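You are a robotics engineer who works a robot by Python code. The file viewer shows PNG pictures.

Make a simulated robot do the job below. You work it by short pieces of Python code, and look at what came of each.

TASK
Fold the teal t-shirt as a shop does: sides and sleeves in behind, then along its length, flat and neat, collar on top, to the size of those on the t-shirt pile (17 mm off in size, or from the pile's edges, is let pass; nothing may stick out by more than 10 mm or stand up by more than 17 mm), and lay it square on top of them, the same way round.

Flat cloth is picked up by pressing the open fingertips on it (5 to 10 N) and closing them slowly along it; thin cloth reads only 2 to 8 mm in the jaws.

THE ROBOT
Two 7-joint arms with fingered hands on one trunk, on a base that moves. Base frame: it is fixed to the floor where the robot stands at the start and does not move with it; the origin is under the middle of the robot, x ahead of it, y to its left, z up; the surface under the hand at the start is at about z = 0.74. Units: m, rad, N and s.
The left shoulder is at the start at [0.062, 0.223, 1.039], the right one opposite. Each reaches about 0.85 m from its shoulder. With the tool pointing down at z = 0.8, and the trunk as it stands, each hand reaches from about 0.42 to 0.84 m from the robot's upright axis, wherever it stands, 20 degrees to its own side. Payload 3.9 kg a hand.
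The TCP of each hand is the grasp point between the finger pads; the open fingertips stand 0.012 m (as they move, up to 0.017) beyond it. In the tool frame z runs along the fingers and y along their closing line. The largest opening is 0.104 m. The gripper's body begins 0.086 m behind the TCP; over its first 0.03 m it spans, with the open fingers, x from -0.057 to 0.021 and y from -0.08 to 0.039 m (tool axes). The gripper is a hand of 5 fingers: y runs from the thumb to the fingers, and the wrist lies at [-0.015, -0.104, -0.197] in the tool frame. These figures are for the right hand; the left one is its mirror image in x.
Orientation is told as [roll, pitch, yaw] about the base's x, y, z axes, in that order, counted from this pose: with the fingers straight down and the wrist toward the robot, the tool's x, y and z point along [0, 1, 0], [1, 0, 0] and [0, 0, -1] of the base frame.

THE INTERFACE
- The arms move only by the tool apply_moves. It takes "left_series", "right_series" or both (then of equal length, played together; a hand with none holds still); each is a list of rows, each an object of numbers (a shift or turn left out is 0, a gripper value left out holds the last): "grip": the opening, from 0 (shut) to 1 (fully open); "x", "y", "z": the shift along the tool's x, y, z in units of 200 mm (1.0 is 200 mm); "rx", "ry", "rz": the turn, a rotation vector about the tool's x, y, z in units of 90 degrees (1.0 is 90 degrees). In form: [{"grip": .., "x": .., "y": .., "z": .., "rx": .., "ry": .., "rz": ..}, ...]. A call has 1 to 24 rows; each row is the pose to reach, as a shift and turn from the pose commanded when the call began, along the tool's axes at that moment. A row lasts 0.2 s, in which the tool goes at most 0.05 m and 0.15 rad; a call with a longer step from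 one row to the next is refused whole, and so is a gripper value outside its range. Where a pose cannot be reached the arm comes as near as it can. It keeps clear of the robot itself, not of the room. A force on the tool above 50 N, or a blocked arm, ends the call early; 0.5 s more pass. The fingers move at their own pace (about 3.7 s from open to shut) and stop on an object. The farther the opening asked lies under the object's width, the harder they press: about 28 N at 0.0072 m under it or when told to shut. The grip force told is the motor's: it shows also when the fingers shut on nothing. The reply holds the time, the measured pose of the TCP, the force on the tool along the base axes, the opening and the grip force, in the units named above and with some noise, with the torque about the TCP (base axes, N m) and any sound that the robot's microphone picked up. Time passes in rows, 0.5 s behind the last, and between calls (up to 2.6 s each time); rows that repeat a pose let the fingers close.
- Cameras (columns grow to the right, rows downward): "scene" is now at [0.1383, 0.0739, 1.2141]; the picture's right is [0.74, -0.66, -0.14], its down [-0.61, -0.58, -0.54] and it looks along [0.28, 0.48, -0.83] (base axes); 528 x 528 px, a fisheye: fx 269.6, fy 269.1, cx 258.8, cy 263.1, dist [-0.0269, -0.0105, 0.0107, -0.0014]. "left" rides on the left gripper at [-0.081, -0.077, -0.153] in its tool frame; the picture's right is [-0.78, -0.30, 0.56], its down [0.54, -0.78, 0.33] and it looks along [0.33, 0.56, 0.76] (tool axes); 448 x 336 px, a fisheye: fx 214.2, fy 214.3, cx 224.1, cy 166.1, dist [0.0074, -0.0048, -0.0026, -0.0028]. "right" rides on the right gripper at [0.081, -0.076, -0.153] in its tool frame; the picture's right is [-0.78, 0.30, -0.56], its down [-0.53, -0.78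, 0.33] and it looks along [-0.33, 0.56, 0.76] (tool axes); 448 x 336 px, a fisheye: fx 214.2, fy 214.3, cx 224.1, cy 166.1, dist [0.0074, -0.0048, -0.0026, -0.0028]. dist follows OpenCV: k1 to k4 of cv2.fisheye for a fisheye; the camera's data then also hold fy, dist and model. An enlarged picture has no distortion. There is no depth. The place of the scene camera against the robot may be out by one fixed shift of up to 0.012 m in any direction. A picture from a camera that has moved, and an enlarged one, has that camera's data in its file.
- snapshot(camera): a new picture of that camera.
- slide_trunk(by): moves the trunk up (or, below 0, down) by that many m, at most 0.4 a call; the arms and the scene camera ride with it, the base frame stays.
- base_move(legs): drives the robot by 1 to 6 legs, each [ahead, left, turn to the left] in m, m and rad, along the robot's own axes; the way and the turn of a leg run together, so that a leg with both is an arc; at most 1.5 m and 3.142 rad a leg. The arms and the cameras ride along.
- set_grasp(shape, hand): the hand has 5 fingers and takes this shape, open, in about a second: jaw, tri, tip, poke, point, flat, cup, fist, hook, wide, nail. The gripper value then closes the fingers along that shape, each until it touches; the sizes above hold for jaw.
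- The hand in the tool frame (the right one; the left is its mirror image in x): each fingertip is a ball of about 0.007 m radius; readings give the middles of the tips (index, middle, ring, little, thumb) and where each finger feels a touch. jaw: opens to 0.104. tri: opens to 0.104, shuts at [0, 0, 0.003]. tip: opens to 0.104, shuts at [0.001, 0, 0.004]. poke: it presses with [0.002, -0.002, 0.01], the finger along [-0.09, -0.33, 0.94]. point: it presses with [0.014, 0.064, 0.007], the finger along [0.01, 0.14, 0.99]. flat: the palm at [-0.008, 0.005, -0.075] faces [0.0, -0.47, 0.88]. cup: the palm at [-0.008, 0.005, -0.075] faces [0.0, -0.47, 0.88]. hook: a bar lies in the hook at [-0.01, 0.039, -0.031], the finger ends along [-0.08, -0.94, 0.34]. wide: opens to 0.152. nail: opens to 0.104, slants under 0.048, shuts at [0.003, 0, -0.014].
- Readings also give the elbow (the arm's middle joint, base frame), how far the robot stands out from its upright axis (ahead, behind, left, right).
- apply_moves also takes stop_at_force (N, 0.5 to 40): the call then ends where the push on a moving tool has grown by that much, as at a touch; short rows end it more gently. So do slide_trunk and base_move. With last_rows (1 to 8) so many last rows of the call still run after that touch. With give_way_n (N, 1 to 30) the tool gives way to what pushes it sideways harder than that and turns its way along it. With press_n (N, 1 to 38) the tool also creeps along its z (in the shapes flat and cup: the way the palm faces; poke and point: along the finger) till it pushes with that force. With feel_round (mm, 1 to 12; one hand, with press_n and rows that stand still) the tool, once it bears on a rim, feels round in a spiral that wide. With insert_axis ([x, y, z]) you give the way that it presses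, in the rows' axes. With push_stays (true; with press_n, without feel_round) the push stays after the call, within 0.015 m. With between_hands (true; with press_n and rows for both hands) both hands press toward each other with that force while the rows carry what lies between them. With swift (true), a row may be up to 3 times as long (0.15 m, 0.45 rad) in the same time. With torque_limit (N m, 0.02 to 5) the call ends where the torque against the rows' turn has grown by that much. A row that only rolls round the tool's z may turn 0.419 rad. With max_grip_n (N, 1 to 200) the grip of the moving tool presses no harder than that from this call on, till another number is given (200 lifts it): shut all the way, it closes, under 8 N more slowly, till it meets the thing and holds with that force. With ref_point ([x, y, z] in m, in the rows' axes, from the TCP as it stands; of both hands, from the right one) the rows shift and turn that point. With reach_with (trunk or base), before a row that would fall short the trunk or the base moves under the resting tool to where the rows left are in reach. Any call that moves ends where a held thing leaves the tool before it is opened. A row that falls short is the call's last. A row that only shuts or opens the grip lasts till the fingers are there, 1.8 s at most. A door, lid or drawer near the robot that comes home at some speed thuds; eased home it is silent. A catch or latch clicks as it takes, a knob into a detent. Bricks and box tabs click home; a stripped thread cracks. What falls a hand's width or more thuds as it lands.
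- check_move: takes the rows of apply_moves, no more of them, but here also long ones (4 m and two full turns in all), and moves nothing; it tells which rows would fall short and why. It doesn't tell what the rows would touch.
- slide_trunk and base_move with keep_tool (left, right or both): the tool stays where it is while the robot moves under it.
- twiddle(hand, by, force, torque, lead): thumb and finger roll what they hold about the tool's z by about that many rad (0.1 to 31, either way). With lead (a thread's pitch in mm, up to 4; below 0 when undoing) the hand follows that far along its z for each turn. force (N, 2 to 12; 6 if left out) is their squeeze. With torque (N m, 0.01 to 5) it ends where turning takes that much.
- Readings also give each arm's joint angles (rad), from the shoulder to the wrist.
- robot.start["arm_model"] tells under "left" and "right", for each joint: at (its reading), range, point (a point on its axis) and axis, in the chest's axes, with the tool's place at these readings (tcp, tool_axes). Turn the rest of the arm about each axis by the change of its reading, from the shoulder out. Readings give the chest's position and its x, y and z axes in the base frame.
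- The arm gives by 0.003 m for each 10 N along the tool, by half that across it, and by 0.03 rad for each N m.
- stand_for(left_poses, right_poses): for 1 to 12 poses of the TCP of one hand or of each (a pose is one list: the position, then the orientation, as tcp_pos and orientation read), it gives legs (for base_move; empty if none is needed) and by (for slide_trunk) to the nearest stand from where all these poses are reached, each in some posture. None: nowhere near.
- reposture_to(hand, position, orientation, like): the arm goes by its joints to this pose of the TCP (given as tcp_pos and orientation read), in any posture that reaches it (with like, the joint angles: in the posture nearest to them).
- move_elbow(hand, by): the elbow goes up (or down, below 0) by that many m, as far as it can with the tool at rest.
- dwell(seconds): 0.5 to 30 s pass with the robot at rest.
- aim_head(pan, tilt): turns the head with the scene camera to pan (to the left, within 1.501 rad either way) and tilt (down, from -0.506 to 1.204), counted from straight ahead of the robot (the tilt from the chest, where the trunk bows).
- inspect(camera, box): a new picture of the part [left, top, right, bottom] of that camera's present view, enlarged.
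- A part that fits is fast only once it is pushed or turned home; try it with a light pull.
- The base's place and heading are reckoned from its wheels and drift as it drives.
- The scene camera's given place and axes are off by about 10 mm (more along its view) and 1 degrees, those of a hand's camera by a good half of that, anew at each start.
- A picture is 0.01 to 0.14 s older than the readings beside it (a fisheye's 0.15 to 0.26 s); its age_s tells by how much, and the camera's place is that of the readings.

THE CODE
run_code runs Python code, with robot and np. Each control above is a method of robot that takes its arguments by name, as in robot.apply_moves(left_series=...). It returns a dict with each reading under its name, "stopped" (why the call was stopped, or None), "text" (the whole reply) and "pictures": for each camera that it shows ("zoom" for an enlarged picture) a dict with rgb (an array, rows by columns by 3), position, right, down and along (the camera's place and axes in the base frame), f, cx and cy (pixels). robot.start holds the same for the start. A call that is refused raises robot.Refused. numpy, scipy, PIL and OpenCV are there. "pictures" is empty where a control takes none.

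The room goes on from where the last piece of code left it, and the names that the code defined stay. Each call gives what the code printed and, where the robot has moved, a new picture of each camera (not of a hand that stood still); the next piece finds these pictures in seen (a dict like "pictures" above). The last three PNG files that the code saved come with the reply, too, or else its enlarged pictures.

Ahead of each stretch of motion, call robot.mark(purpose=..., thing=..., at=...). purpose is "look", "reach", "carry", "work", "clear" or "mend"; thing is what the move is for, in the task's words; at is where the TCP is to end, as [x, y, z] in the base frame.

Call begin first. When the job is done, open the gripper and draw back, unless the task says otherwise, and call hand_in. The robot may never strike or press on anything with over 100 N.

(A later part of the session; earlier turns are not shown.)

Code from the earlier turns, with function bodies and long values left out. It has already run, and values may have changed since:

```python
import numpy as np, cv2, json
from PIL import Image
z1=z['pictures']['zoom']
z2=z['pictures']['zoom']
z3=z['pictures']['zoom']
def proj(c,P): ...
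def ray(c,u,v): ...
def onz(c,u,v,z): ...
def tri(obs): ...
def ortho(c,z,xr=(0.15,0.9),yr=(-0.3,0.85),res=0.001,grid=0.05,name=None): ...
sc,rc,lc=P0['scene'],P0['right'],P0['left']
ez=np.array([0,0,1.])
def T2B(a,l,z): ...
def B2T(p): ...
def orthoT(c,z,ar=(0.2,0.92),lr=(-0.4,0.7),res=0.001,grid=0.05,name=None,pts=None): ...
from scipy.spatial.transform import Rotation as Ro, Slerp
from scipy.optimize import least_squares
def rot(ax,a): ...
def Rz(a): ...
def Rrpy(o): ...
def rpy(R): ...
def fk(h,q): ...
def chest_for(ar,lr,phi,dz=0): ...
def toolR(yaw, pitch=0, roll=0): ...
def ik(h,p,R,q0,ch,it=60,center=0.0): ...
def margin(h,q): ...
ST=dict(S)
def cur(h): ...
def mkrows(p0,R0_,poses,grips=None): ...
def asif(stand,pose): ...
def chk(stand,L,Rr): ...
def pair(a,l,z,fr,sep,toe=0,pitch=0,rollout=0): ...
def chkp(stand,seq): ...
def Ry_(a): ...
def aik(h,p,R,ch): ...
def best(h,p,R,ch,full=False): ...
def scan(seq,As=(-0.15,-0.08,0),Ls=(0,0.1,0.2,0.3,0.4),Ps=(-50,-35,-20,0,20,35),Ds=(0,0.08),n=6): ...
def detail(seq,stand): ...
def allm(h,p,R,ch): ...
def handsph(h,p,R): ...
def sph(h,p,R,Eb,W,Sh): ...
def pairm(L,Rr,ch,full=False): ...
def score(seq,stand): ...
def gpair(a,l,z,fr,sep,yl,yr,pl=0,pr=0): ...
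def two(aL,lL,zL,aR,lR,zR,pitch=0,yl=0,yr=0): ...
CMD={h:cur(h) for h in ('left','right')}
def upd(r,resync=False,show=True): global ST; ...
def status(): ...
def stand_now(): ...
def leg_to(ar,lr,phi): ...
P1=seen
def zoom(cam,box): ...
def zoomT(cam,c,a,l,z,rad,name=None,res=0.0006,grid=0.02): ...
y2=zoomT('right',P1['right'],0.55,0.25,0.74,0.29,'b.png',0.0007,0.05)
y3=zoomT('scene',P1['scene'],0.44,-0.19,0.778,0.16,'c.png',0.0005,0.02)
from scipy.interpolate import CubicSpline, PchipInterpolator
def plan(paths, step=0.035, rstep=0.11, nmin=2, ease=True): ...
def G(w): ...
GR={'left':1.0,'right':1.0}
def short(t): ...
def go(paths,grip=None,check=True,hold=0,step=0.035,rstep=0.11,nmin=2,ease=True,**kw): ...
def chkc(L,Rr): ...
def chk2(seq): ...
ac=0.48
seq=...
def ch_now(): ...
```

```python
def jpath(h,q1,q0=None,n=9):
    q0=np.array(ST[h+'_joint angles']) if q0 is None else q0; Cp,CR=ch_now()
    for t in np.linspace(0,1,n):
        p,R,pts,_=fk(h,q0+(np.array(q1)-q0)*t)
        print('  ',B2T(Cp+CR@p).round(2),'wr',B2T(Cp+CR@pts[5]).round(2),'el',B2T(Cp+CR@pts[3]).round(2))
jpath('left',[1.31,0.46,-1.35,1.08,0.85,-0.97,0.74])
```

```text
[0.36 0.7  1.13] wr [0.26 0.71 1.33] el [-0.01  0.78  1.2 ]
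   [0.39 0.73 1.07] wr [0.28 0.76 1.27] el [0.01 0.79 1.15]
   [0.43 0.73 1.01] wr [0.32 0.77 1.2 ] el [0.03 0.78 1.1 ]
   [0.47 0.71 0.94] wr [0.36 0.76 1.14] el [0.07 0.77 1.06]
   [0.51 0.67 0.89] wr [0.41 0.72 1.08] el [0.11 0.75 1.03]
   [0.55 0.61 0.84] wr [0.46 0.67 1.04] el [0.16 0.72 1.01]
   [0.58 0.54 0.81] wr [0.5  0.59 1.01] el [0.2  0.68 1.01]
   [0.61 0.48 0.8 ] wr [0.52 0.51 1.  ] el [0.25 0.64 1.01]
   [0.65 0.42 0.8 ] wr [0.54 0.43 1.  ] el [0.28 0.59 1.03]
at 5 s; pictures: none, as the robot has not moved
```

```python
Pm=(T2B(0.54,0.46,0.96),toolR(0))
A=allm('left',*Pm,ch_now()); k=np.argsort(-A[0])[:8]
for j in k: print(A[0][j].round(2),A[1][j].round(2),B2T(A[2][j]).round(2))
qm=A[1][k[0]]; jpath('left',qm)
```

```text
0.79 [ 1.77  0.85 -1.65  1.72  1.14 -1.17  0.97] [0.22 0.69 1.15]
0.79 [ 1.85  0.84 -1.75  1.72  1.17 -1.12  0.99] [0.22 0.69 1.17]
0.79 [ 1.7   0.85 -1.54  1.72  1.1  -1.22  0.94] [0.23 0.69 1.14]
0.74 [ 1.62  0.85 -1.44  1.72  1.07 -1.27  0.92] [0.23 0.69 1.12]
0.71 [ 1.92  0.83 -1.86  1.72  1.2  -1.07  1.02] [0.22 0.69 1.19]
0.69 [ 1.55  0.84 -1.33  1.72  1.03 -1.32  0.89] [0.23 0.69 1.11]
0.64 [ 1.47  0.82 -1.23  1.72  1.   -1.36  0.86] [0.23 0.69 1.09]
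0.61 [ 1.99  0.81 -1.96  1.72  1.23 -1.02  1.04] [0.22 0.68 1.2 ]
   [0.36 0.7  1.13] wr [0.26 0.71 1.33] el [-0.01  0.78  1.2 ]
   [0.37 0.7  1.09] wr [0.27 0.73 1.28] el [-0.    0.78  1.16]
   [0.4  0.69 1.05] wr [0.29 0.73 1.24] el [0.02 0.79 1.13]
   [0.42 0.66 1.01] wr [0.33 0.71 1.2 ] el [0.05 0.78 1.1 ]
   [0.45 0.62 0.98] wr [0.36 0.68 1.18] el [0.08 0.77 1.09]
   [0.48 0.57 0.97] wr [0.39 0.63 1.16] el [0.12 0.76 1.09]
   [0.5  0.52 0.96] wr [0.41 0.58 1.16] el [0.16 0.74 1.1 ]
   [0.52 0.49 0.96] wr [0.43 0.52 1.16] el [0.2  0.72 1.12]
   [0.54 0.46 0.96] wr [0.44 0.47 1.16] el [0.22 0.69 1.15]
at 5 s; pictures: none, as the robot has not moved
```

```python
robot.mark(purpose='reach',thing='teal t-shirt, fold line at shoulder and hem',at=T2B(0.645,0.42,0.80).tolist())
r=robot.reposture_to(hand='left',position=Pm[0].tolist(),orientation=rpy(Pm[1]).tolist(),like=qm.tolist())
CMD['left']=Pm; upd(r)
a=two(.60,.435,.89,.54,.10,.97); b=two(.645,.42,.795,.649,.034,.795)
r=go({'left':[a[0],b[0]],'right':[a[1],b[1]]},grip=G(0.055),step=0.042)
```

```text
t 9.8 stopped None
  left [0.54   0.46   0.9604] [0.1 0.  0.2] F [-0.2, -0.2, -0.3] w 0.1036 g 0.1 q [ 1.73  0.85 -1.58  1.73  1.11 -1.22  0.96] el [0.23 0.69 1.14]
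  right [0.333  0.2522 1.1424] [-0.2  0.1  0.2] F [-0.2, 0.0, 0.0] w 0.1036 g 0.1 q [ 2.05  0.24 -1.21  1.96  1.45 -1.93  1.64] el [ 0.29 -0.05  1.26]
rows 15
t 13.9 stopped None
  left [0.6449 0.4203 0.7946] [0.2 0.1 0.2] F [0.0, 0.1, -0.2] w 0.0544 g 0.1 q [ 1.45  0.48 -1.65  1.09  0.99 -0.86  0.87] el [0.29 0.59 1.06]
  right [0.6494 0.0342 0.7956] [ 0.2 -0.1  0.3] F [-0.2, 0.1, 0.2] w 0.0544 g 0.0 q [ 1.46  0.51 -1.67  1.08  1.04 -0.82  0.83] el [ 0.29 -0.13  1.07]
at 14 s; pictures: scene, right, left
```

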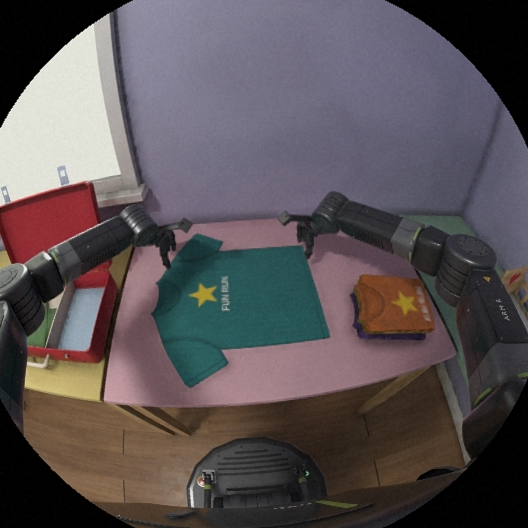

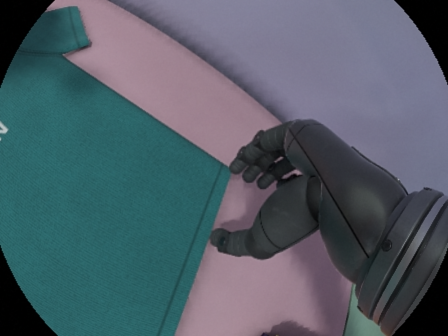

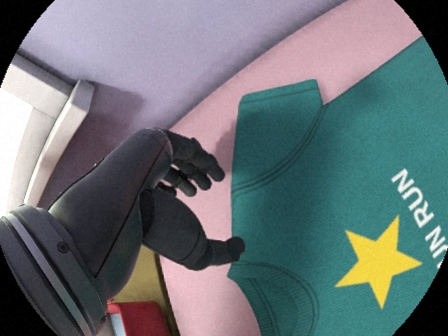

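```python
P2=seen
F0=np.array([(0.724,0.018),(0.382,0.015),(0.723,0.283),(0.380,0.281),(0.82,0.363),(0.285,0.358),(0.343,0.268),(0.605,0.477),(0.495,0.476),(0.552,0.366),(0.590,0.341),(0.515,0.341),(0.575,0.297),(0.530,0.296),(0.60,0.27),(0.505,0.27)])
def feat(im):
    f=im.astype(np.float32)+8; return cv2.GaussianBlur((f[...,0]/(f[...,0]+f[...,1])),(0,0),1.5)
def patch(c,a,l,r,z=0.74): return orthoT(c,z,ar=(a-r,a+r),lr=(l-r,l+r),res=0.0005,grid=0)
REF=[feat(patch(z1,a,l,0.014)) for a,l in F0]
def match(c):
    out={}
    for i,(a,l) in enumerate(F0):
        im=patch(c,a,l,0.032)
        if (im.sum(2)==0).mean()>0.15: continue
        m=cv2.matchTemplate(feat(im),REF[i],cv2.TM_CCOEFF_NORMED); _,mx,_,loc=cv2.minMaxLoc(m)
        if mx<0.93: continue
        da=0.018-loc[1]*0.0005; dl=0.018-loc[0]*0.0005
        if max(abs(da),abs(dl))>0.017: continue
        P=T2B(a+da,l+dl,0.74); d=P-c['position']; d/=np.linalg.norm(d)
        out[i]=np.array([d@c['right'],d@c['down'],d@c['along']])
    return out
zl=zoomT('left',P2['left'],0.62,0.40,0.74,0.13,'a.png',0.0004,0.02)
zr=zoomT('right',P2['right'],0.66,0.07,0.74,0.10,'b.png',0.0004,0.02)
y4=zoomT('scene',P2['scene'],0.55,0.25,0.74,0.29)
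views=[('scene',0,z1),('right',0,rc),('left',0,lc),('scene',1,y4),('right',1,y2),('left',1,P1['left']),('right',1,P2['right']),('left',1,P2['left']),('left',1,zl),('right',1,zr)]
OBS=[(n,s,c,match(c)) for n,s,c in views]
for n,s,c,o in OBS: print(n,s,list(o))
# fingertips in the hand cameras
ims=[]
for h in('left','right'):
    p,R=cur(h); tips=p+np.array(ST[h+'_fingertips'])@R.T; uv=proj(P2[h],tips)
    c0=uv[[0,4]].mean(0); zz=zoom(h,[c0[0]-55,c0[1]-55,c0[0]+55,c0[1]+55]); im=zz['rgb'].copy()
    for t in tips:
        u=proj(zz,t); rr=zz['f']*0.007/np.linalg.norm(t-zz['position']); cv2.circle(im,tuple(int(round(x)) for x in u),int(rr),(255,0,0),1)
    ims.append(im)
Image.fromarray(np.hstack(ims)).save('c.png'); print(ST['left_fingertips'])
```

```text
scene 0 [0, 1, 2, 3, 4, 5, 6, 7, 8, 9, 10, 11, 12, 13, 14, 15]
right 0 [0, 1, 2, 4, 12, 14]
left 0 [0, 1, 2, 3, 4, 6, 8, 9, 10, 11, 12, 13, 14, 15]
scene 1 [0, 1, 2, 3, 4, 5, 6, 7, 8, 9, 10, 11, 12, 13, 14, 15]
right 1 [0, 1, 2, 3, 4, 5, 6, 7, 8, 9, 10, 11, 12, 13, 14, 15]
left 1 [0, 2, 3, 4, 5, 7, 8, 9, 10, 11, 12, 13]
right 1 [0, 2, 4]
left 1 [2, 4, 7, 9, 10, 11, 12, 13, 14]
left 1 [2, 4, 7, 8, 9, 10, 11, 12, 13, 14]
right 1 [0]
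[[-0.0064, 0.0346, 0.004], [0.011, 0.0343, 0.0041], [0.0273, 0.0349, 0.0001], [0.0431, 0.0365, -0.0113], [0.0003, -0.0353, 0.003]]
at 14 s; pictures: a.png, b.png, c.png
```

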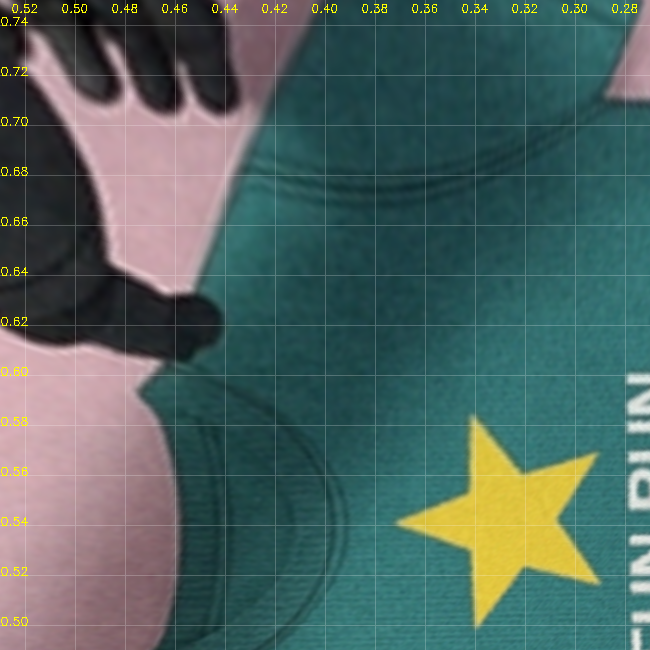

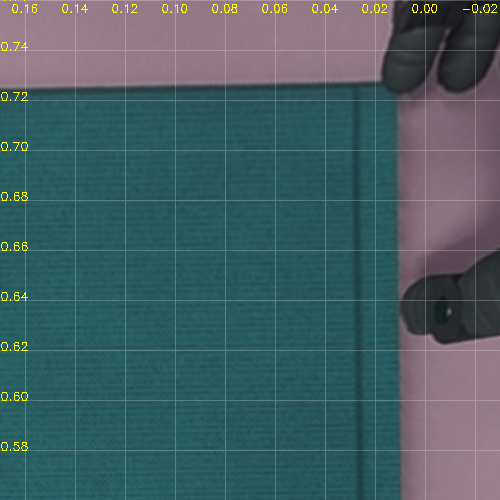

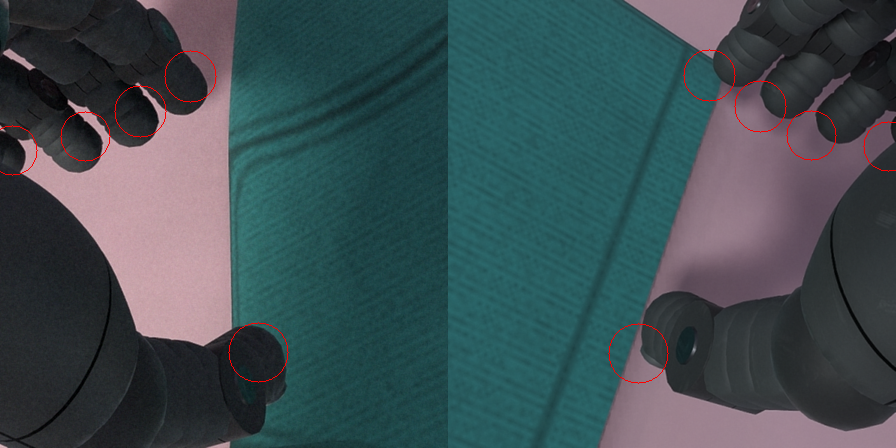

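```python
TIPOBS=[]
for h,px in (('left',[(184,90),(135,122),(78,148),None,(251,362)]),('right',[(291,62),(339,93),(393,118),None,(224,330)])):
    p,R=cur(h); tl=np.array(ST[h+'_fingertips']); tips=p+tl@R.T; uv=proj(P2[h],tips); c0=uv[[0,4]].mean(0); zz=zoom(h,[c0[0]-55,c0[1]-55,c0[0]+55,c0[1]+55])
    for i,u in enumerate(px):
        if u is None: continue
        d=ray(zz,*u); TIPOBS.append((h,zz,tips[i],R,np.array([d@zz['right'],d@zz['down'],d@zz['along']]),i))
def camM(c): return np.array([c['right'],c['down'],c['along']]).T
NM=['scene','left','right']
def unpack(x): return {n:x[6*i:6*i+6] for i,n in enumerate(NM)},x[18:21],x[21],x[22:25],x[25:28],x[28:].reshape(-1,2)
def res(x):
    E,od,zp,to,sh,Fp=unpack(x); r=[]
    for n,s,c,o in OBS:
        M=camM(c); pos=c['position']+M@E[n][:3]+(sh if n=='scene' else 0); M=M@Ro.from_rotvec(E[n][3:]).as_matrix()
        if s==0: pos=Rz(od[2])@pos+np.array([od[0],od[1],0]); M=Rz(od[2])@M
        for i,d in o.items():
            v=M.T@(T2B(*Fp[i],zp)-pos); dist=np.linalg.norm(v); r+=list((v/dist-d)/(0.002+0.0005/dist))
    for h,c,t,R,d,i in TIPOBS:
        M=camM(c); pos=c['position']+M@E[h][:3]; M=M@Ro.from_rotvec(E[h][3:]).as_matrix()
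        v=M.T@(t+R@(to*np.array([1 if h=='right' else -1,1,1]))-pos); r+=list((v/np.linalg.norm(v)-d)/(0.012 if i==4 else 0.006))
    for n in NM:
        k=1 if n=='scene' else 0.55; r+=list(E[n][:3]/(0.007*k))+list(E[n][3:]/(0.012*k))
    r+=list(od/np.array([0.005,0.005,0.01]))+[(zp-0.741)/0.01]+list(to/0.002)+list(sh/0.005)+list((Fp-F0).ravel()/0.1)
    return np.array(r)
x0=np.r_[np.zeros(21),0.74,np.zeros(6),F0.ravel()]
sol=least_squares(res,x0,loss='soft_l1'); E,od,zp,to,sh,Fp=unpack(sol.x)
print({k:v.round(4) for k,v in E.items()},od.round(4),zp,to.round(4),sh.round(4)); print(Fp.round(4)); print(np.sqrt((sol.fun**2).mean()))
cov=np.linalg.inv(sol.jac.T@sol.jac); print(np.sqrt(np.diag(cov))[[21,28,29]])
def cal(n,c):
    c=dict(c); M=camM(c); c['position']=c['position']+M@E[n][:3]+(sh if n=='scene' else 0); M=M@Ro.from_rotvec(E[n][3:]).as_matrix()
    c['right'],c['down'],c['along']=M.T; return c
ZT=zp
orthoT(cal('scene',y4),zp,ar=(0.26,0.84),lr=(-0.04,0.54),res=0.0007,grid=0.05,name='a.png');
```

```text
{'scene': array([ 0.003 ,  0.002 ,  0.0019, -0.0037,  0.0001,  0.    ]), 'left': array([-0.0007, -0.003 , -0.0012,  0.0023,  0.0108, -0.0009]), 'right': array([-0.0073,  0.0028, -0.0035, -0.0053, -0.003 , -0.0018])} [0.0008 0.0015 0.0072] 0.7444136746021874 [-0.0001  0.      0.    ] [ 0.0035  0.0031 -0.0039]
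[[0.7129 0.022 ]
 [0.3819 0.0177]
 [0.7102 0.2823]
 [0.3775 0.2772]
 [0.8021 0.3588]
 [0.2836 0.3506]
 [0.3407 0.2636]
 [0.5948 0.4683]
 [0.4874 0.4668]
 [0.5426 0.3591]
 [0.5802 0.3351]
 [0.5071 0.3347]
 [0.5653 0.2926]
 [0.522  0.2911]
 [0.5902 0.266 ]
 [0.4981 0.2656]]
0.4660880096707699
[0.00236727 0.00208874 0.00102777]
at 14 s; pictures: a.png
```

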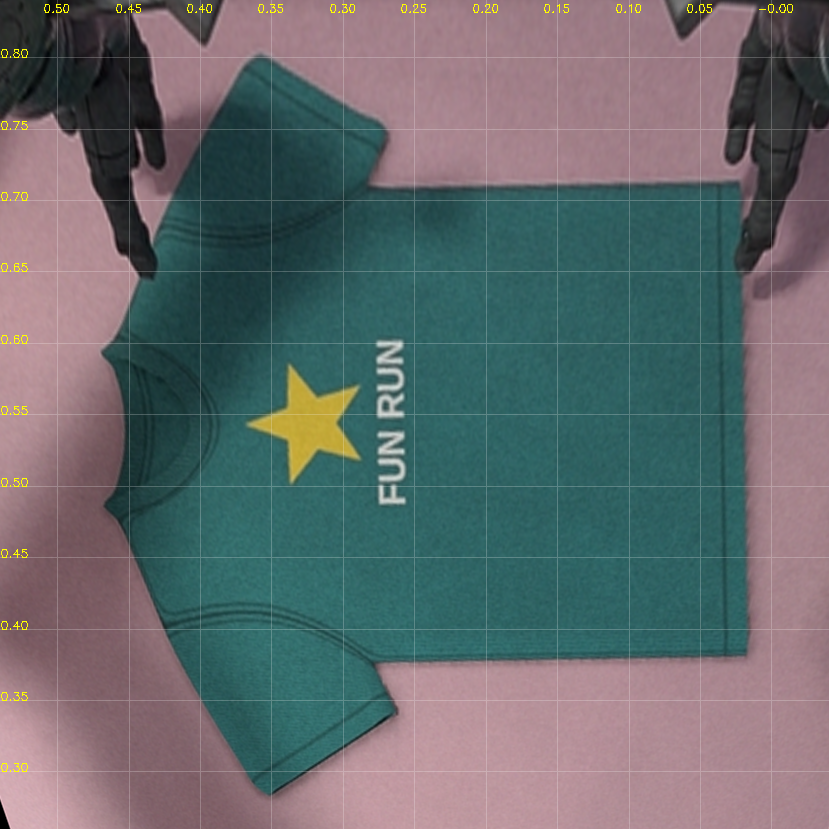

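```python
def cal0(n,c):
    c=cal(n,c); M=Rz(od[2])@camM(c); c['position']=Rz(od[2])@c['position']+np.array([od[0],od[1],0]); c['right'],c['down'],c['along']=M.T; return c
cv_=[cal0('scene',z2),cal0('right',z3),cal('scene',y3)]
def tri_patch(cs,a,l,z,r=0.012):
    ref=cv2.GaussianBlur(patch(cs[0],a,l,r,z).astype(np.float32),(0,0),1.5); obs=[(cs[0],*proj(cs[0],T2B(a,l,z)))]
    for c in cs[1:]:
        im=cv2.GaussianBlur(patch(c,a,l,r+0.012,z).astype(np.float32),(0,0),1.5); m=cv2.matchTemplate(im,ref,cv2.TM_CCOEFF_NORMED); _,mx,_,loc=cv2.minMaxLoc(m)
        obs.append((c,*proj(c,T2B(a+0.012-loc[1]*0.0005,l+0.012-loc[0]*0.0005,z))))
    P,e=tri(obs); return B2T(P).round(4),e
ims=[orthoT(c,0.785,ar=(0.30,0.56),lr=(-0.32,-0.02),res=0.0005,grid=0.02,name=n) for c,n in zip(cv_,('a.png','b.png','c.png'))]
for a,l in [(0.435,-0.17),(0.46,-0.2),(0.395,-0.185),(0.4,-0.225),(0.435,-0.235),(0.37,-0.25),(0.45,-0.27),(0.46,-0.12)]: print(tri_patch(cv_,a,l,0.785))
```

```text
(array([ 0.425 , -0.1641,  0.8007]), [0.0011, 0.0007, 0.0006])
(array([ 0.4488, -0.1929,  0.801 ]), [0.0011, 0.0007, 0.0008])
(array([ 0.386 , -0.1781,  0.8015]), [0.001, 0.0007, 0.0004])
(array([ 0.3914, -0.2172,  0.8005]), [0.001, 0.0007, 0.0005])
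(array([ 0.4256, -0.2273,  0.7997]), [0.0011, 0.0006, 0.0008])
(array([ 0.3599, -0.238 ,  0.8058]), [0.0011, 0.0008, 0.0004])
(array([ 0.4373, -0.2583,  0.8039]), [0.0012, 0.0007, 0.0007])
(array([ 0.4507, -0.1168,  0.798 ]), [0.0011, 0.0008, 0.0011])
at 14 s; pictures: a.png, b.png, c.png
```

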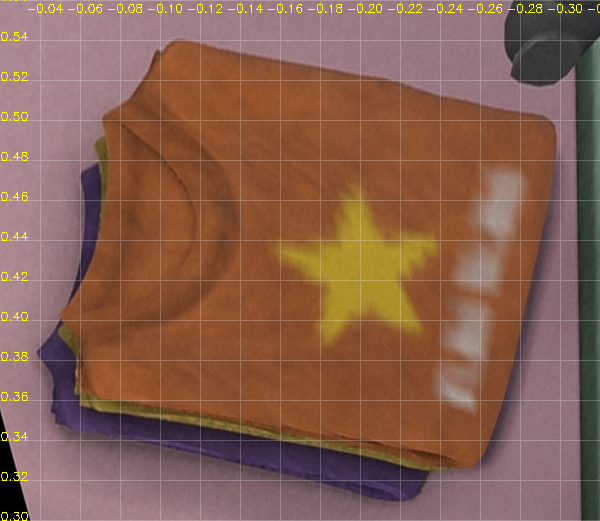

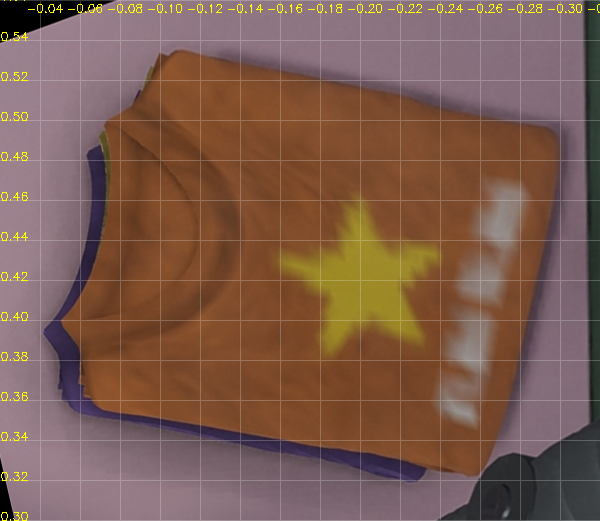

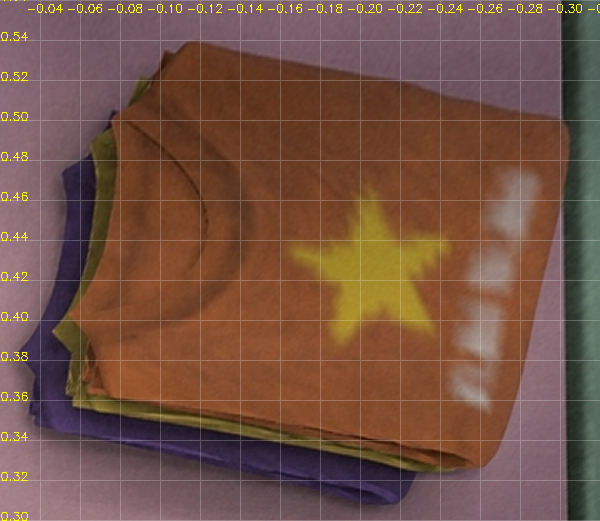

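```python
PA=np.radians(-12.3)
def orthoF(c,z,a0,l0,ang,ru,rv,res=0.0005,grid=0.02,name=None):
    # picture in a frame turned by ang about (a0,l0); up = frame a, left = frame l
    c=dict(c); o=T2B(a0,l0,0); M=Rz(-ang); c['position']=M@(c['position']-o)
    for k in('right','down','along'): c[k]=M@c[k]
    return orthoT(c,z,ar=ru,lr=rv,res=res,grid=grid,name=name)
for c,n in zip(cv_,('a.png','b.png','c.png')): orthoF(c,0.796,0.425,-0.166,PA,(-0.12,0.12),(-0.14,0.15),0.0004,0.02,n)
```

```text
at 14 s; pictures: a.png, b.png, c.png
```

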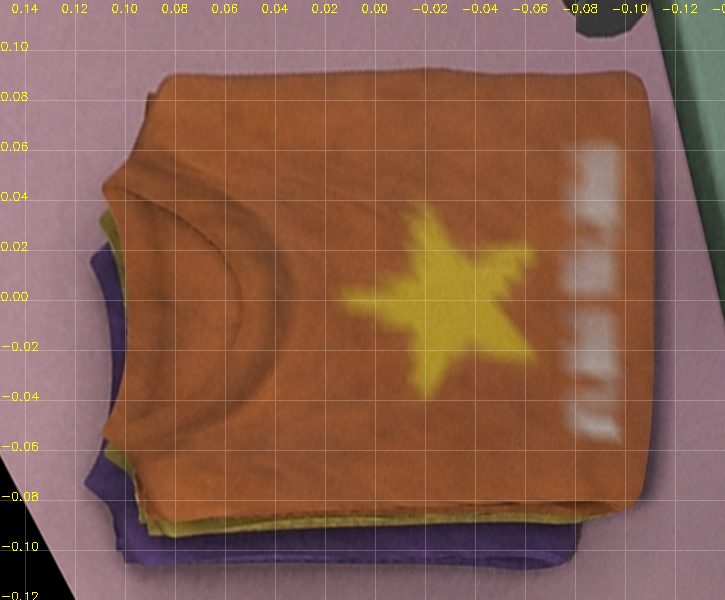

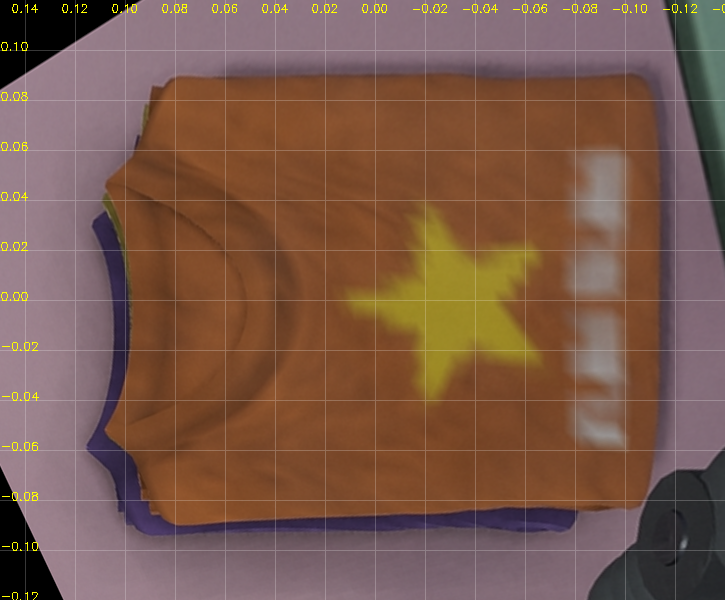

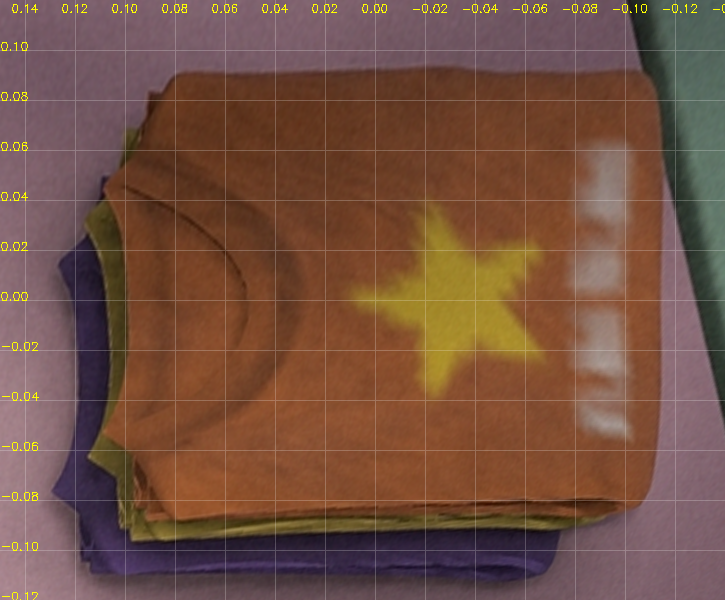

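```python
def pinch(hs,w0,force=7,settle=6,nclose=9,hold=4,**kw):
    gs=[G(w0)]*settle+[G(w0)*(1-(i+1)/nclose) for i in range(nclose)]+[0]*hold
    r=robot.apply_moves(**{h+'_series':[{'grip':float(max(g,0))} for g in gs] for h in hs},press_n=force,**kw)
    upd(r,show=False)
    for h in hs: CMD[h]=(cur(h)[0],CMD[h][1]); GR[h]=0
    print(r['text']); status(); return r
robot.mark(purpose='reach',thing='teal t-shirt, fold line at shoulder and hem',at=T2B(0.631,0.416,0.755).tolist())
b=two(.631,.416,.762,.637,.043,.762)
r=go({'left':[b[0]],'right':[b[1]]},step=0.015,nmin=3)
r=pinch(['left','right'],0.055)
```

```text
rows 3
t 15.0 stopped None
  left [0.6315 0.4162 0.762 ] [0.2 0.  0.2] F [0.1, 0.2, 0.0] w 0.0544 g 0.0 q [ 1.39  0.48 -1.66  1.12  0.91 -0.83  0.94] el [0.28 0.59 1.05]
  right [0.6369 0.0429 0.7625] [0.2 0.  0.2] F [0.1, -0.2, 0.1] w 0.0544 g 0.1 q [ 1.4   0.5  -1.68  1.1   0.96 -0.79  0.91] el [ 0.29 -0.13  1.05]
clock: 21.4
left_tcp_pos: [0.4445, 0.6115, 0.7516]
left_orientation: [-0.002, -0.005, 0.363]
left_ft_force: [0.6, 0.1, 6.7]
left_mean force: [-0.02, 0.09, 6.0]
left_torque: [0.0, -0.03, -0.01]
left_gripper_width: 0.0044
left_gripper_force: 28.0
left_shape: jaw
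left_fingertips: [[-0.0142, 0.0079, 0.0035], [0.0094, 0.0105, 0.004], [0.0271, 0.0053, 0.0005], [0.0429, 0.0058, -0.0115], [-0.0006, -0.0032, -0.0003]]
left_joint angles: [1.363, 0.466, -1.648, 1.087, 0.901, -0.799, 0.935]
left_elbow: [0.057, 0.651, 1.041]
right_tcp_pos: [0.5813, 0.2671, 0.7528]
right_orientation: [0.007, -0.007, 0.367]
right_ft_force: [-0.5, 1.5, 7.4]
right_mean force: [0.22, 0.29, 5.99]
right_torque: [0.06, -0.04, 0.01]
right_gripper_width: 0.004
right_gripper_force: 27.5
right_shape: jaw
right_fingertips: [[0.0103, 0.0094, 0.004], [-0.0106, 0.0089, 0.0024], [-0.0269, 0.0052, 0.0014], [-0.0432, 0.007, -0.0113], [0.0014, 0.0008, -0.0007]]
right_joint angles: [1.377, 0.483, -1.67, 1.066, 0.944, -0.766, 0.901]
right_elbow: [0.31, -0.013, 1.045]
left joints allow a turn about the tool's z of: [0.349, -1.222]
right joints allow a turn about the tool's z of: [1.222, -0.349]
trunk travel left (down, up): [-0.245, 0.146]
robot x, y, heading: [-0.1184, 0.2085, 0.366]
stands out: [0.72, 0.4, 0.42, 0.43]
chest position: [-0.1227, 0.2041, 1.1299]
chest axes: [[0.931, 0.3565, -0.0789], [-0.3576, 0.9339, 0.0001], [0.0737, 0.0281, 0.9969]]
head pan, tilt: [-0.099, 0.723]
t 21.4 stopped None
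  left [0.632  0.4149 0.7516] [-0.1 -0.3  0.1] F [0.6, 0.1, 6.7] w 0.0044 g 28.0 q [ 1.36  0.47 -1.65  1.09  0.9  -0.8   0.94] el [0.28 0.59 1.04]
  right [0.6382 0.0444 0.7528] [ 0.4 -0.4  0.3] F [-0.5, 1.5, 7.4] w 0.004 g 27.5 q [ 1.38  0.48 -1.67  1.07  0.94 -0.77  0.9 ] el [ 0.29 -0.12  1.04]
at 21 s; pictures: scene, right, left
```

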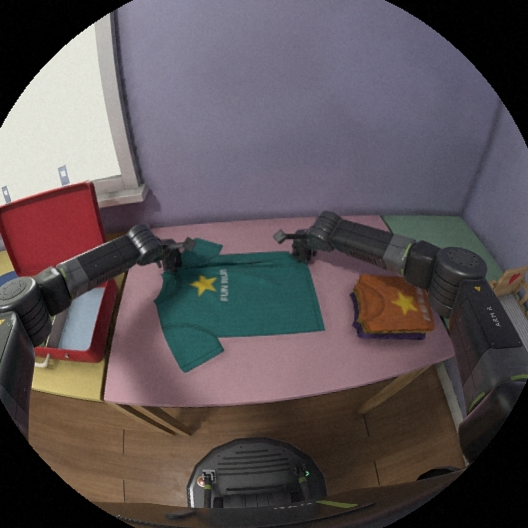

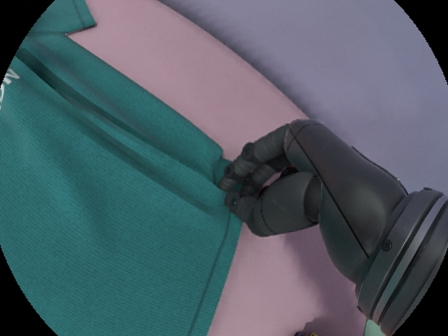

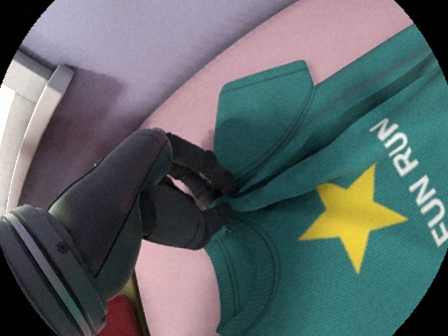

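```python
P3=seen
zoom('right',[185,135,285,235]); zoom('left',[175,150,285,260])
y5=zoomT('scene',P3['scene'],0.55,0.25,0.74,0.29)
im=orthoT(cal('scene',y5),zp,ar=(0.26,0.84),lr=(-0.04,0.54),res=0.0007,grid=0.05)
Image.fromarray(im).save('a.png')
Image.fromarray(np.hstack([zoom('left',[175,150,285,260])['rgb'],zoom('right',[185,135,285,235])['rgb']])).save('b.png')
```

```text
at 22 s; pictures: a.png, b.png
```

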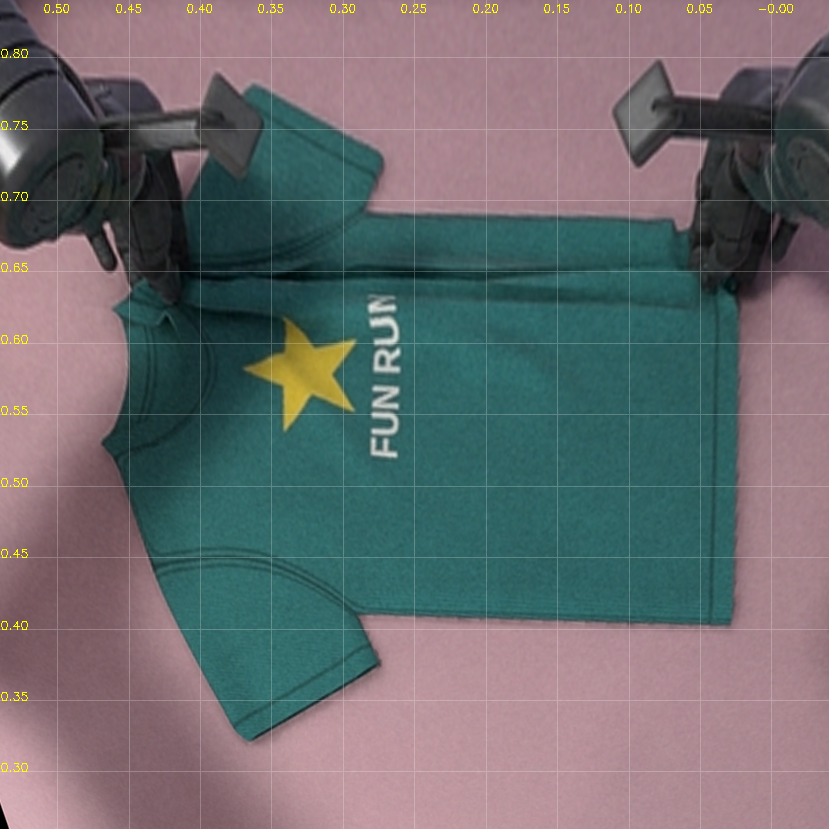

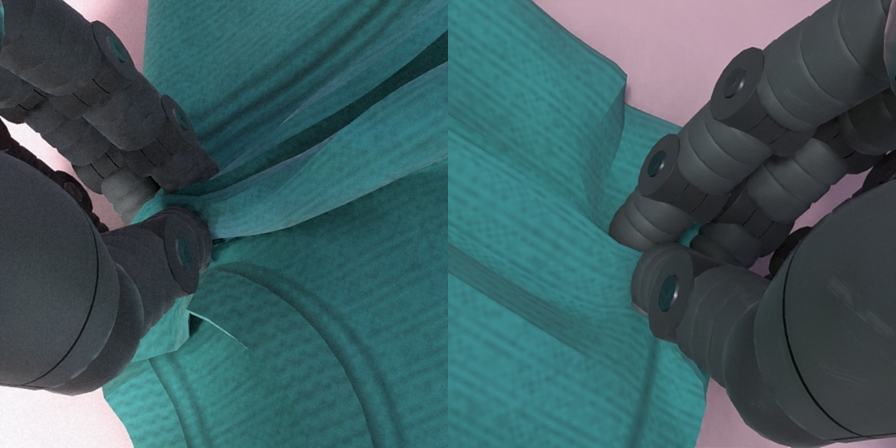

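```python
robot.mark(purpose='work',thing='teal t-shirt: turn it over, first side in behind',at=T2B(0.76,0.418,1.095).tolist())
s=[two(.638,.418,.81,.642,.041,.81,3),two(.665,.418,.91,.666,.041,.91,14),two(.715,.418,1.02,.715,.041,1.02,27),two(.755,.418,1.095,.755,.041,1.095,35)]
r=go({'left':[x[0] for x in s],'right':[x[1] for x in s]},step=0.022)
```

```text
rows 19
t 26.3 stopped None
  left [0.7544 0.4184 1.0912] [ -0.1 -34.8  -0.2] F [1.1, -3.1, 0.3] w 0.0024 g 28.3 q [ 1.73  0.47 -1.48  1.08  0.66 -0.75  0.97] el [0.3  0.59 1.15]
  right [0.7542 0.0394 1.0899] [  0.1 -34.7  -0. ] F [-1.2, 1.6, -0.4] w 0.0012 g 27.9 q [ 1.74  0.5  -1.51  1.09  0.68 -0.74  0.97] el [ 0.29 -0.13  1.16]
at 26 s; pictures: scene, right, left
```

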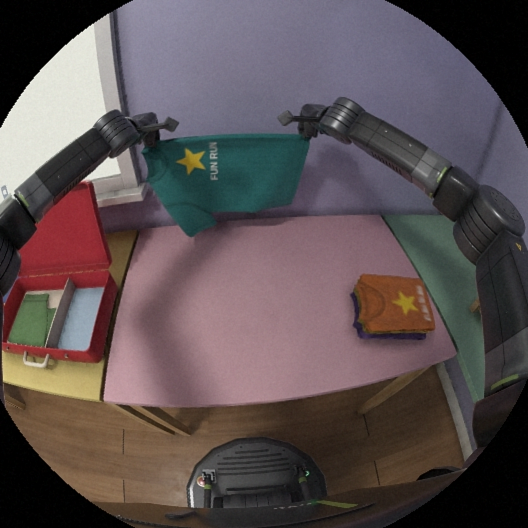

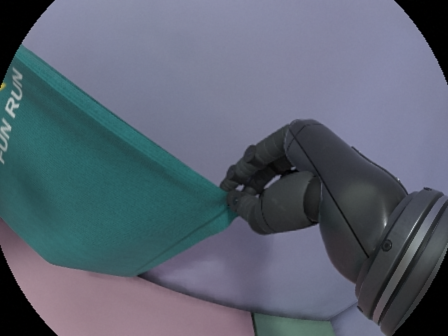

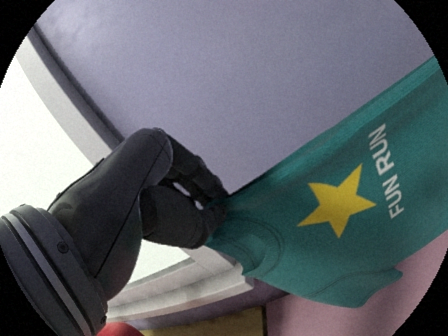

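```python
P4=seen
Image.fromarray(zoom('scene',[130,90,330,260])['rgb']).save('a.png')
Image.fromarray(np.hstack([zoom('left',[175,150,305,280])['rgb'],zoom('right',[155,145,285,275])['rgb']])).save('b.png')
```

```text
at 28 s; pictures: a.png, b.png
```

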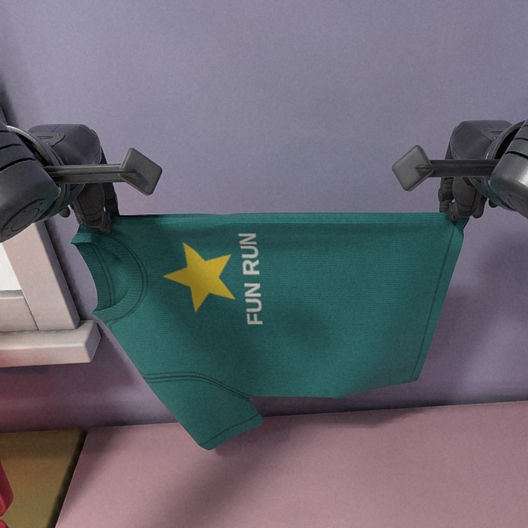

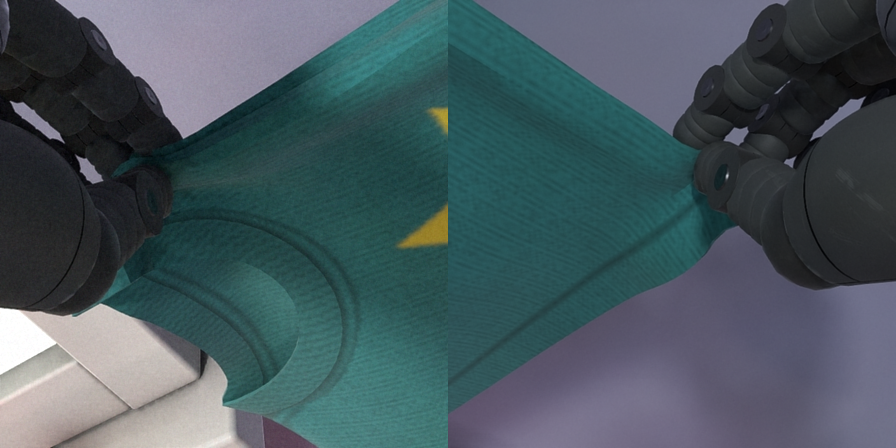

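```python
robot.mark(purpose='work',thing='teal t-shirt: turn it over, first side in behind',at=T2B(0.385,0.417,0.762).tolist())
s=[two(.73,.417,1.05,.73,.042,1.05,35),two(.66,.417,.985,.66,.042,.985,34),two(.54,.417,.87,.54,.042,.87,30),two(.44,.417,.787,.44,.042,.787,24),two(.385,.417,.762,.385,.042,.762,20)]
r=go({'left':[x[0] for x in s],'right':[x[1] for x in s]},step=0.024)
```

```text
rows 23
t 33.8 stopped None
  left [0.384  0.4178 0.758 ] [  0.1 -20.1  -0. ] F [0.5, -1.5, 0.4] w 0.0024 g 27.6 q [ 1.    0.96 -1.72  2.23 -0.2  -1.29  1.71] el [0.16 0.71 1.  ]
  right [0.3849 0.0422 0.7624] [ -0.  -20.1  -0. ] F [-0.6, 0.7, -0.3] w 0.0016 g 27.9 q [ 1.02  1.   -1.74  2.25 -0.2  -1.27  1.73] el [ 0.15 -0.25  1.01]
at 34 s; pictures: scene, right, left
```

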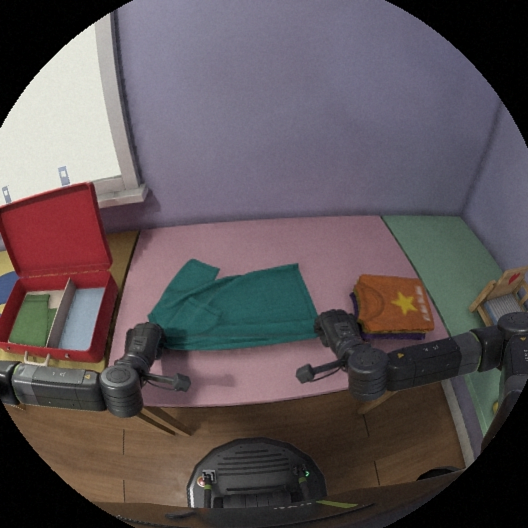

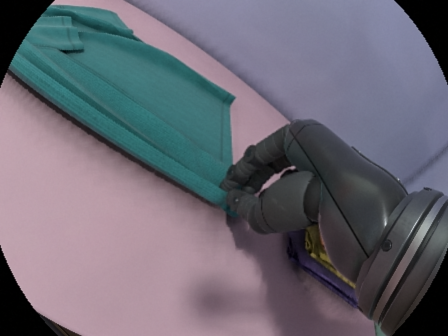

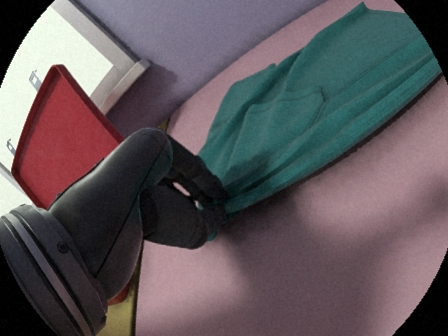

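```python
P5=seen
def top(name='a.png',a=0.5,l=0.24,rad=0.27,z=None,res=0.0006,grid=0.05,cam='scene',pts=None,gain=1.3):
    z=ZT if z is None else z
    c=robot.snapshot(camera=cam)['pictures'][cam]; zz=cal(cam,zoomT(cam,c,a,l,z,rad)); zz['rgb']=np.clip(zz['rgb']*gain,0,255).astype(np.uint8)
    orthoT(zz,z,ar=(a-rad,a+rad),lr=(l-rad,l+rad),res=res,grid=grid,name=name,pts=pts); return zz
t1=top()
Image.fromarray(np.hstack([zoom('left',[190,10,440,260])['rgb'],zoom('right',[10,0,260,250])['rgb']])).save('b.png')
```

```text
at 34 s; pictures: a.png, b.png
```

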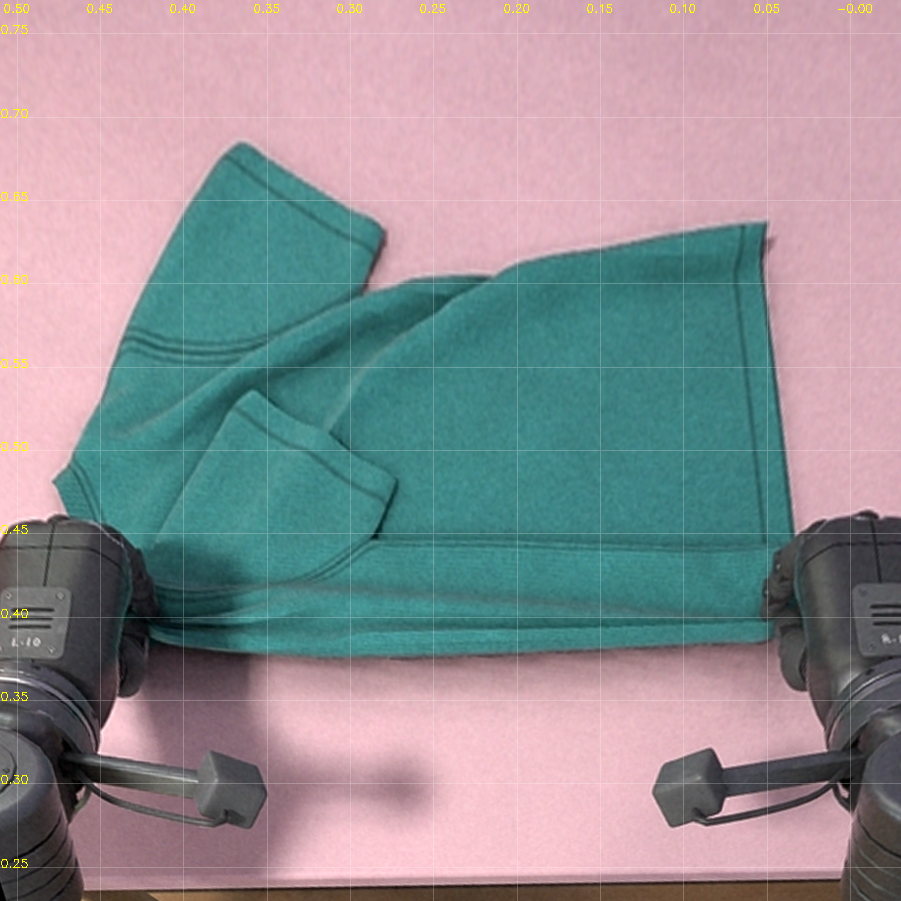

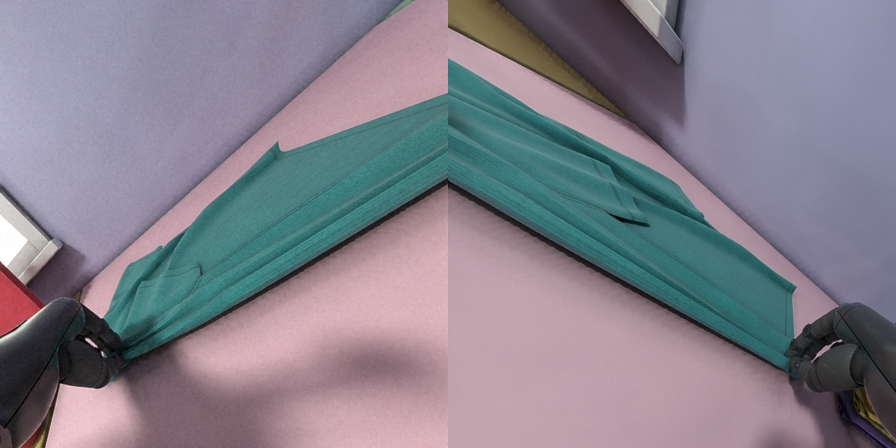

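```python
def release(hs,w,up=0.006,n=5,back=None):
    kw={}
    for h in hs:
        p,R=CMD[h]; b=np.zeros(3) if back is None else back[h]
        ps=[(p+(ez*up+b)*(i+1)/n,R) for i in range(n)]
        kw[h+'_series']=mkrows(p,R,ps,[G(w)*min(1,(i+1)/(n-2)) for i in range(n)]); CMD[h]=ps[-1]; GR[h]=G(w)
    r=robot.apply_moves(**kw); upd(r); return r
robot.mark(purpose='clear',thing='teal t-shirt',at=T2B(0.45,0.417,0.88).tolist())
release(['left','right'],0.035,n=6)
s=[two(.39,.417,.81,.39,.042,.81,14),two(.50,.42,.89,.50,.03,.89,0)]
r=go({'left':[x[0] for x in s],'right':[x[1] for x in s]},grip=G(0.045),step=0.03)
t2=top()
```

```text
t 36.6 stopped None
  left [0.3842 0.4178 0.7639] [  0.1 -20.1  -0. ] F [0.0, -0.4, 0.6] w 0.032 g 0.2 q [ 1.    0.96 -1.71  2.24 -0.19 -1.3   1.7 ] el [0.15 0.72 1.  ]
  right [0.3856 0.0414 0.7682] [ -0.  -20.1  -0. ] F [-0.2, -0.1, -0.5] w 0.0336 g 0.0 q [ 1.03  1.   -1.73  2.26 -0.18 -1.27  1.72] el [ 0.15 -0.25  1.01]
rows 9
t 39.5 stopped None
  left [0.5002 0.4202 0.8901] [ 0.   0.1 -0. ] F [0.0, 0.2, -0.4] w 0.0428 g 0.0 q [ 1.47  0.83 -1.46  1.89  0.87 -1.28  1.13] el [0.23 0.69 1.09]
  right [0.4996 0.0299 0.8901] [ 0.3  0.  -0.1] F [-0.3, -0.1, -0.3] w 0.0432 g 0.0 q [ 1.5   0.9  -1.51  1.91  0.9  -1.23  1.12] el [ 0.22 -0.23  1.1 ]
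at 40 s; pictures: scene, right, left, a.png
```

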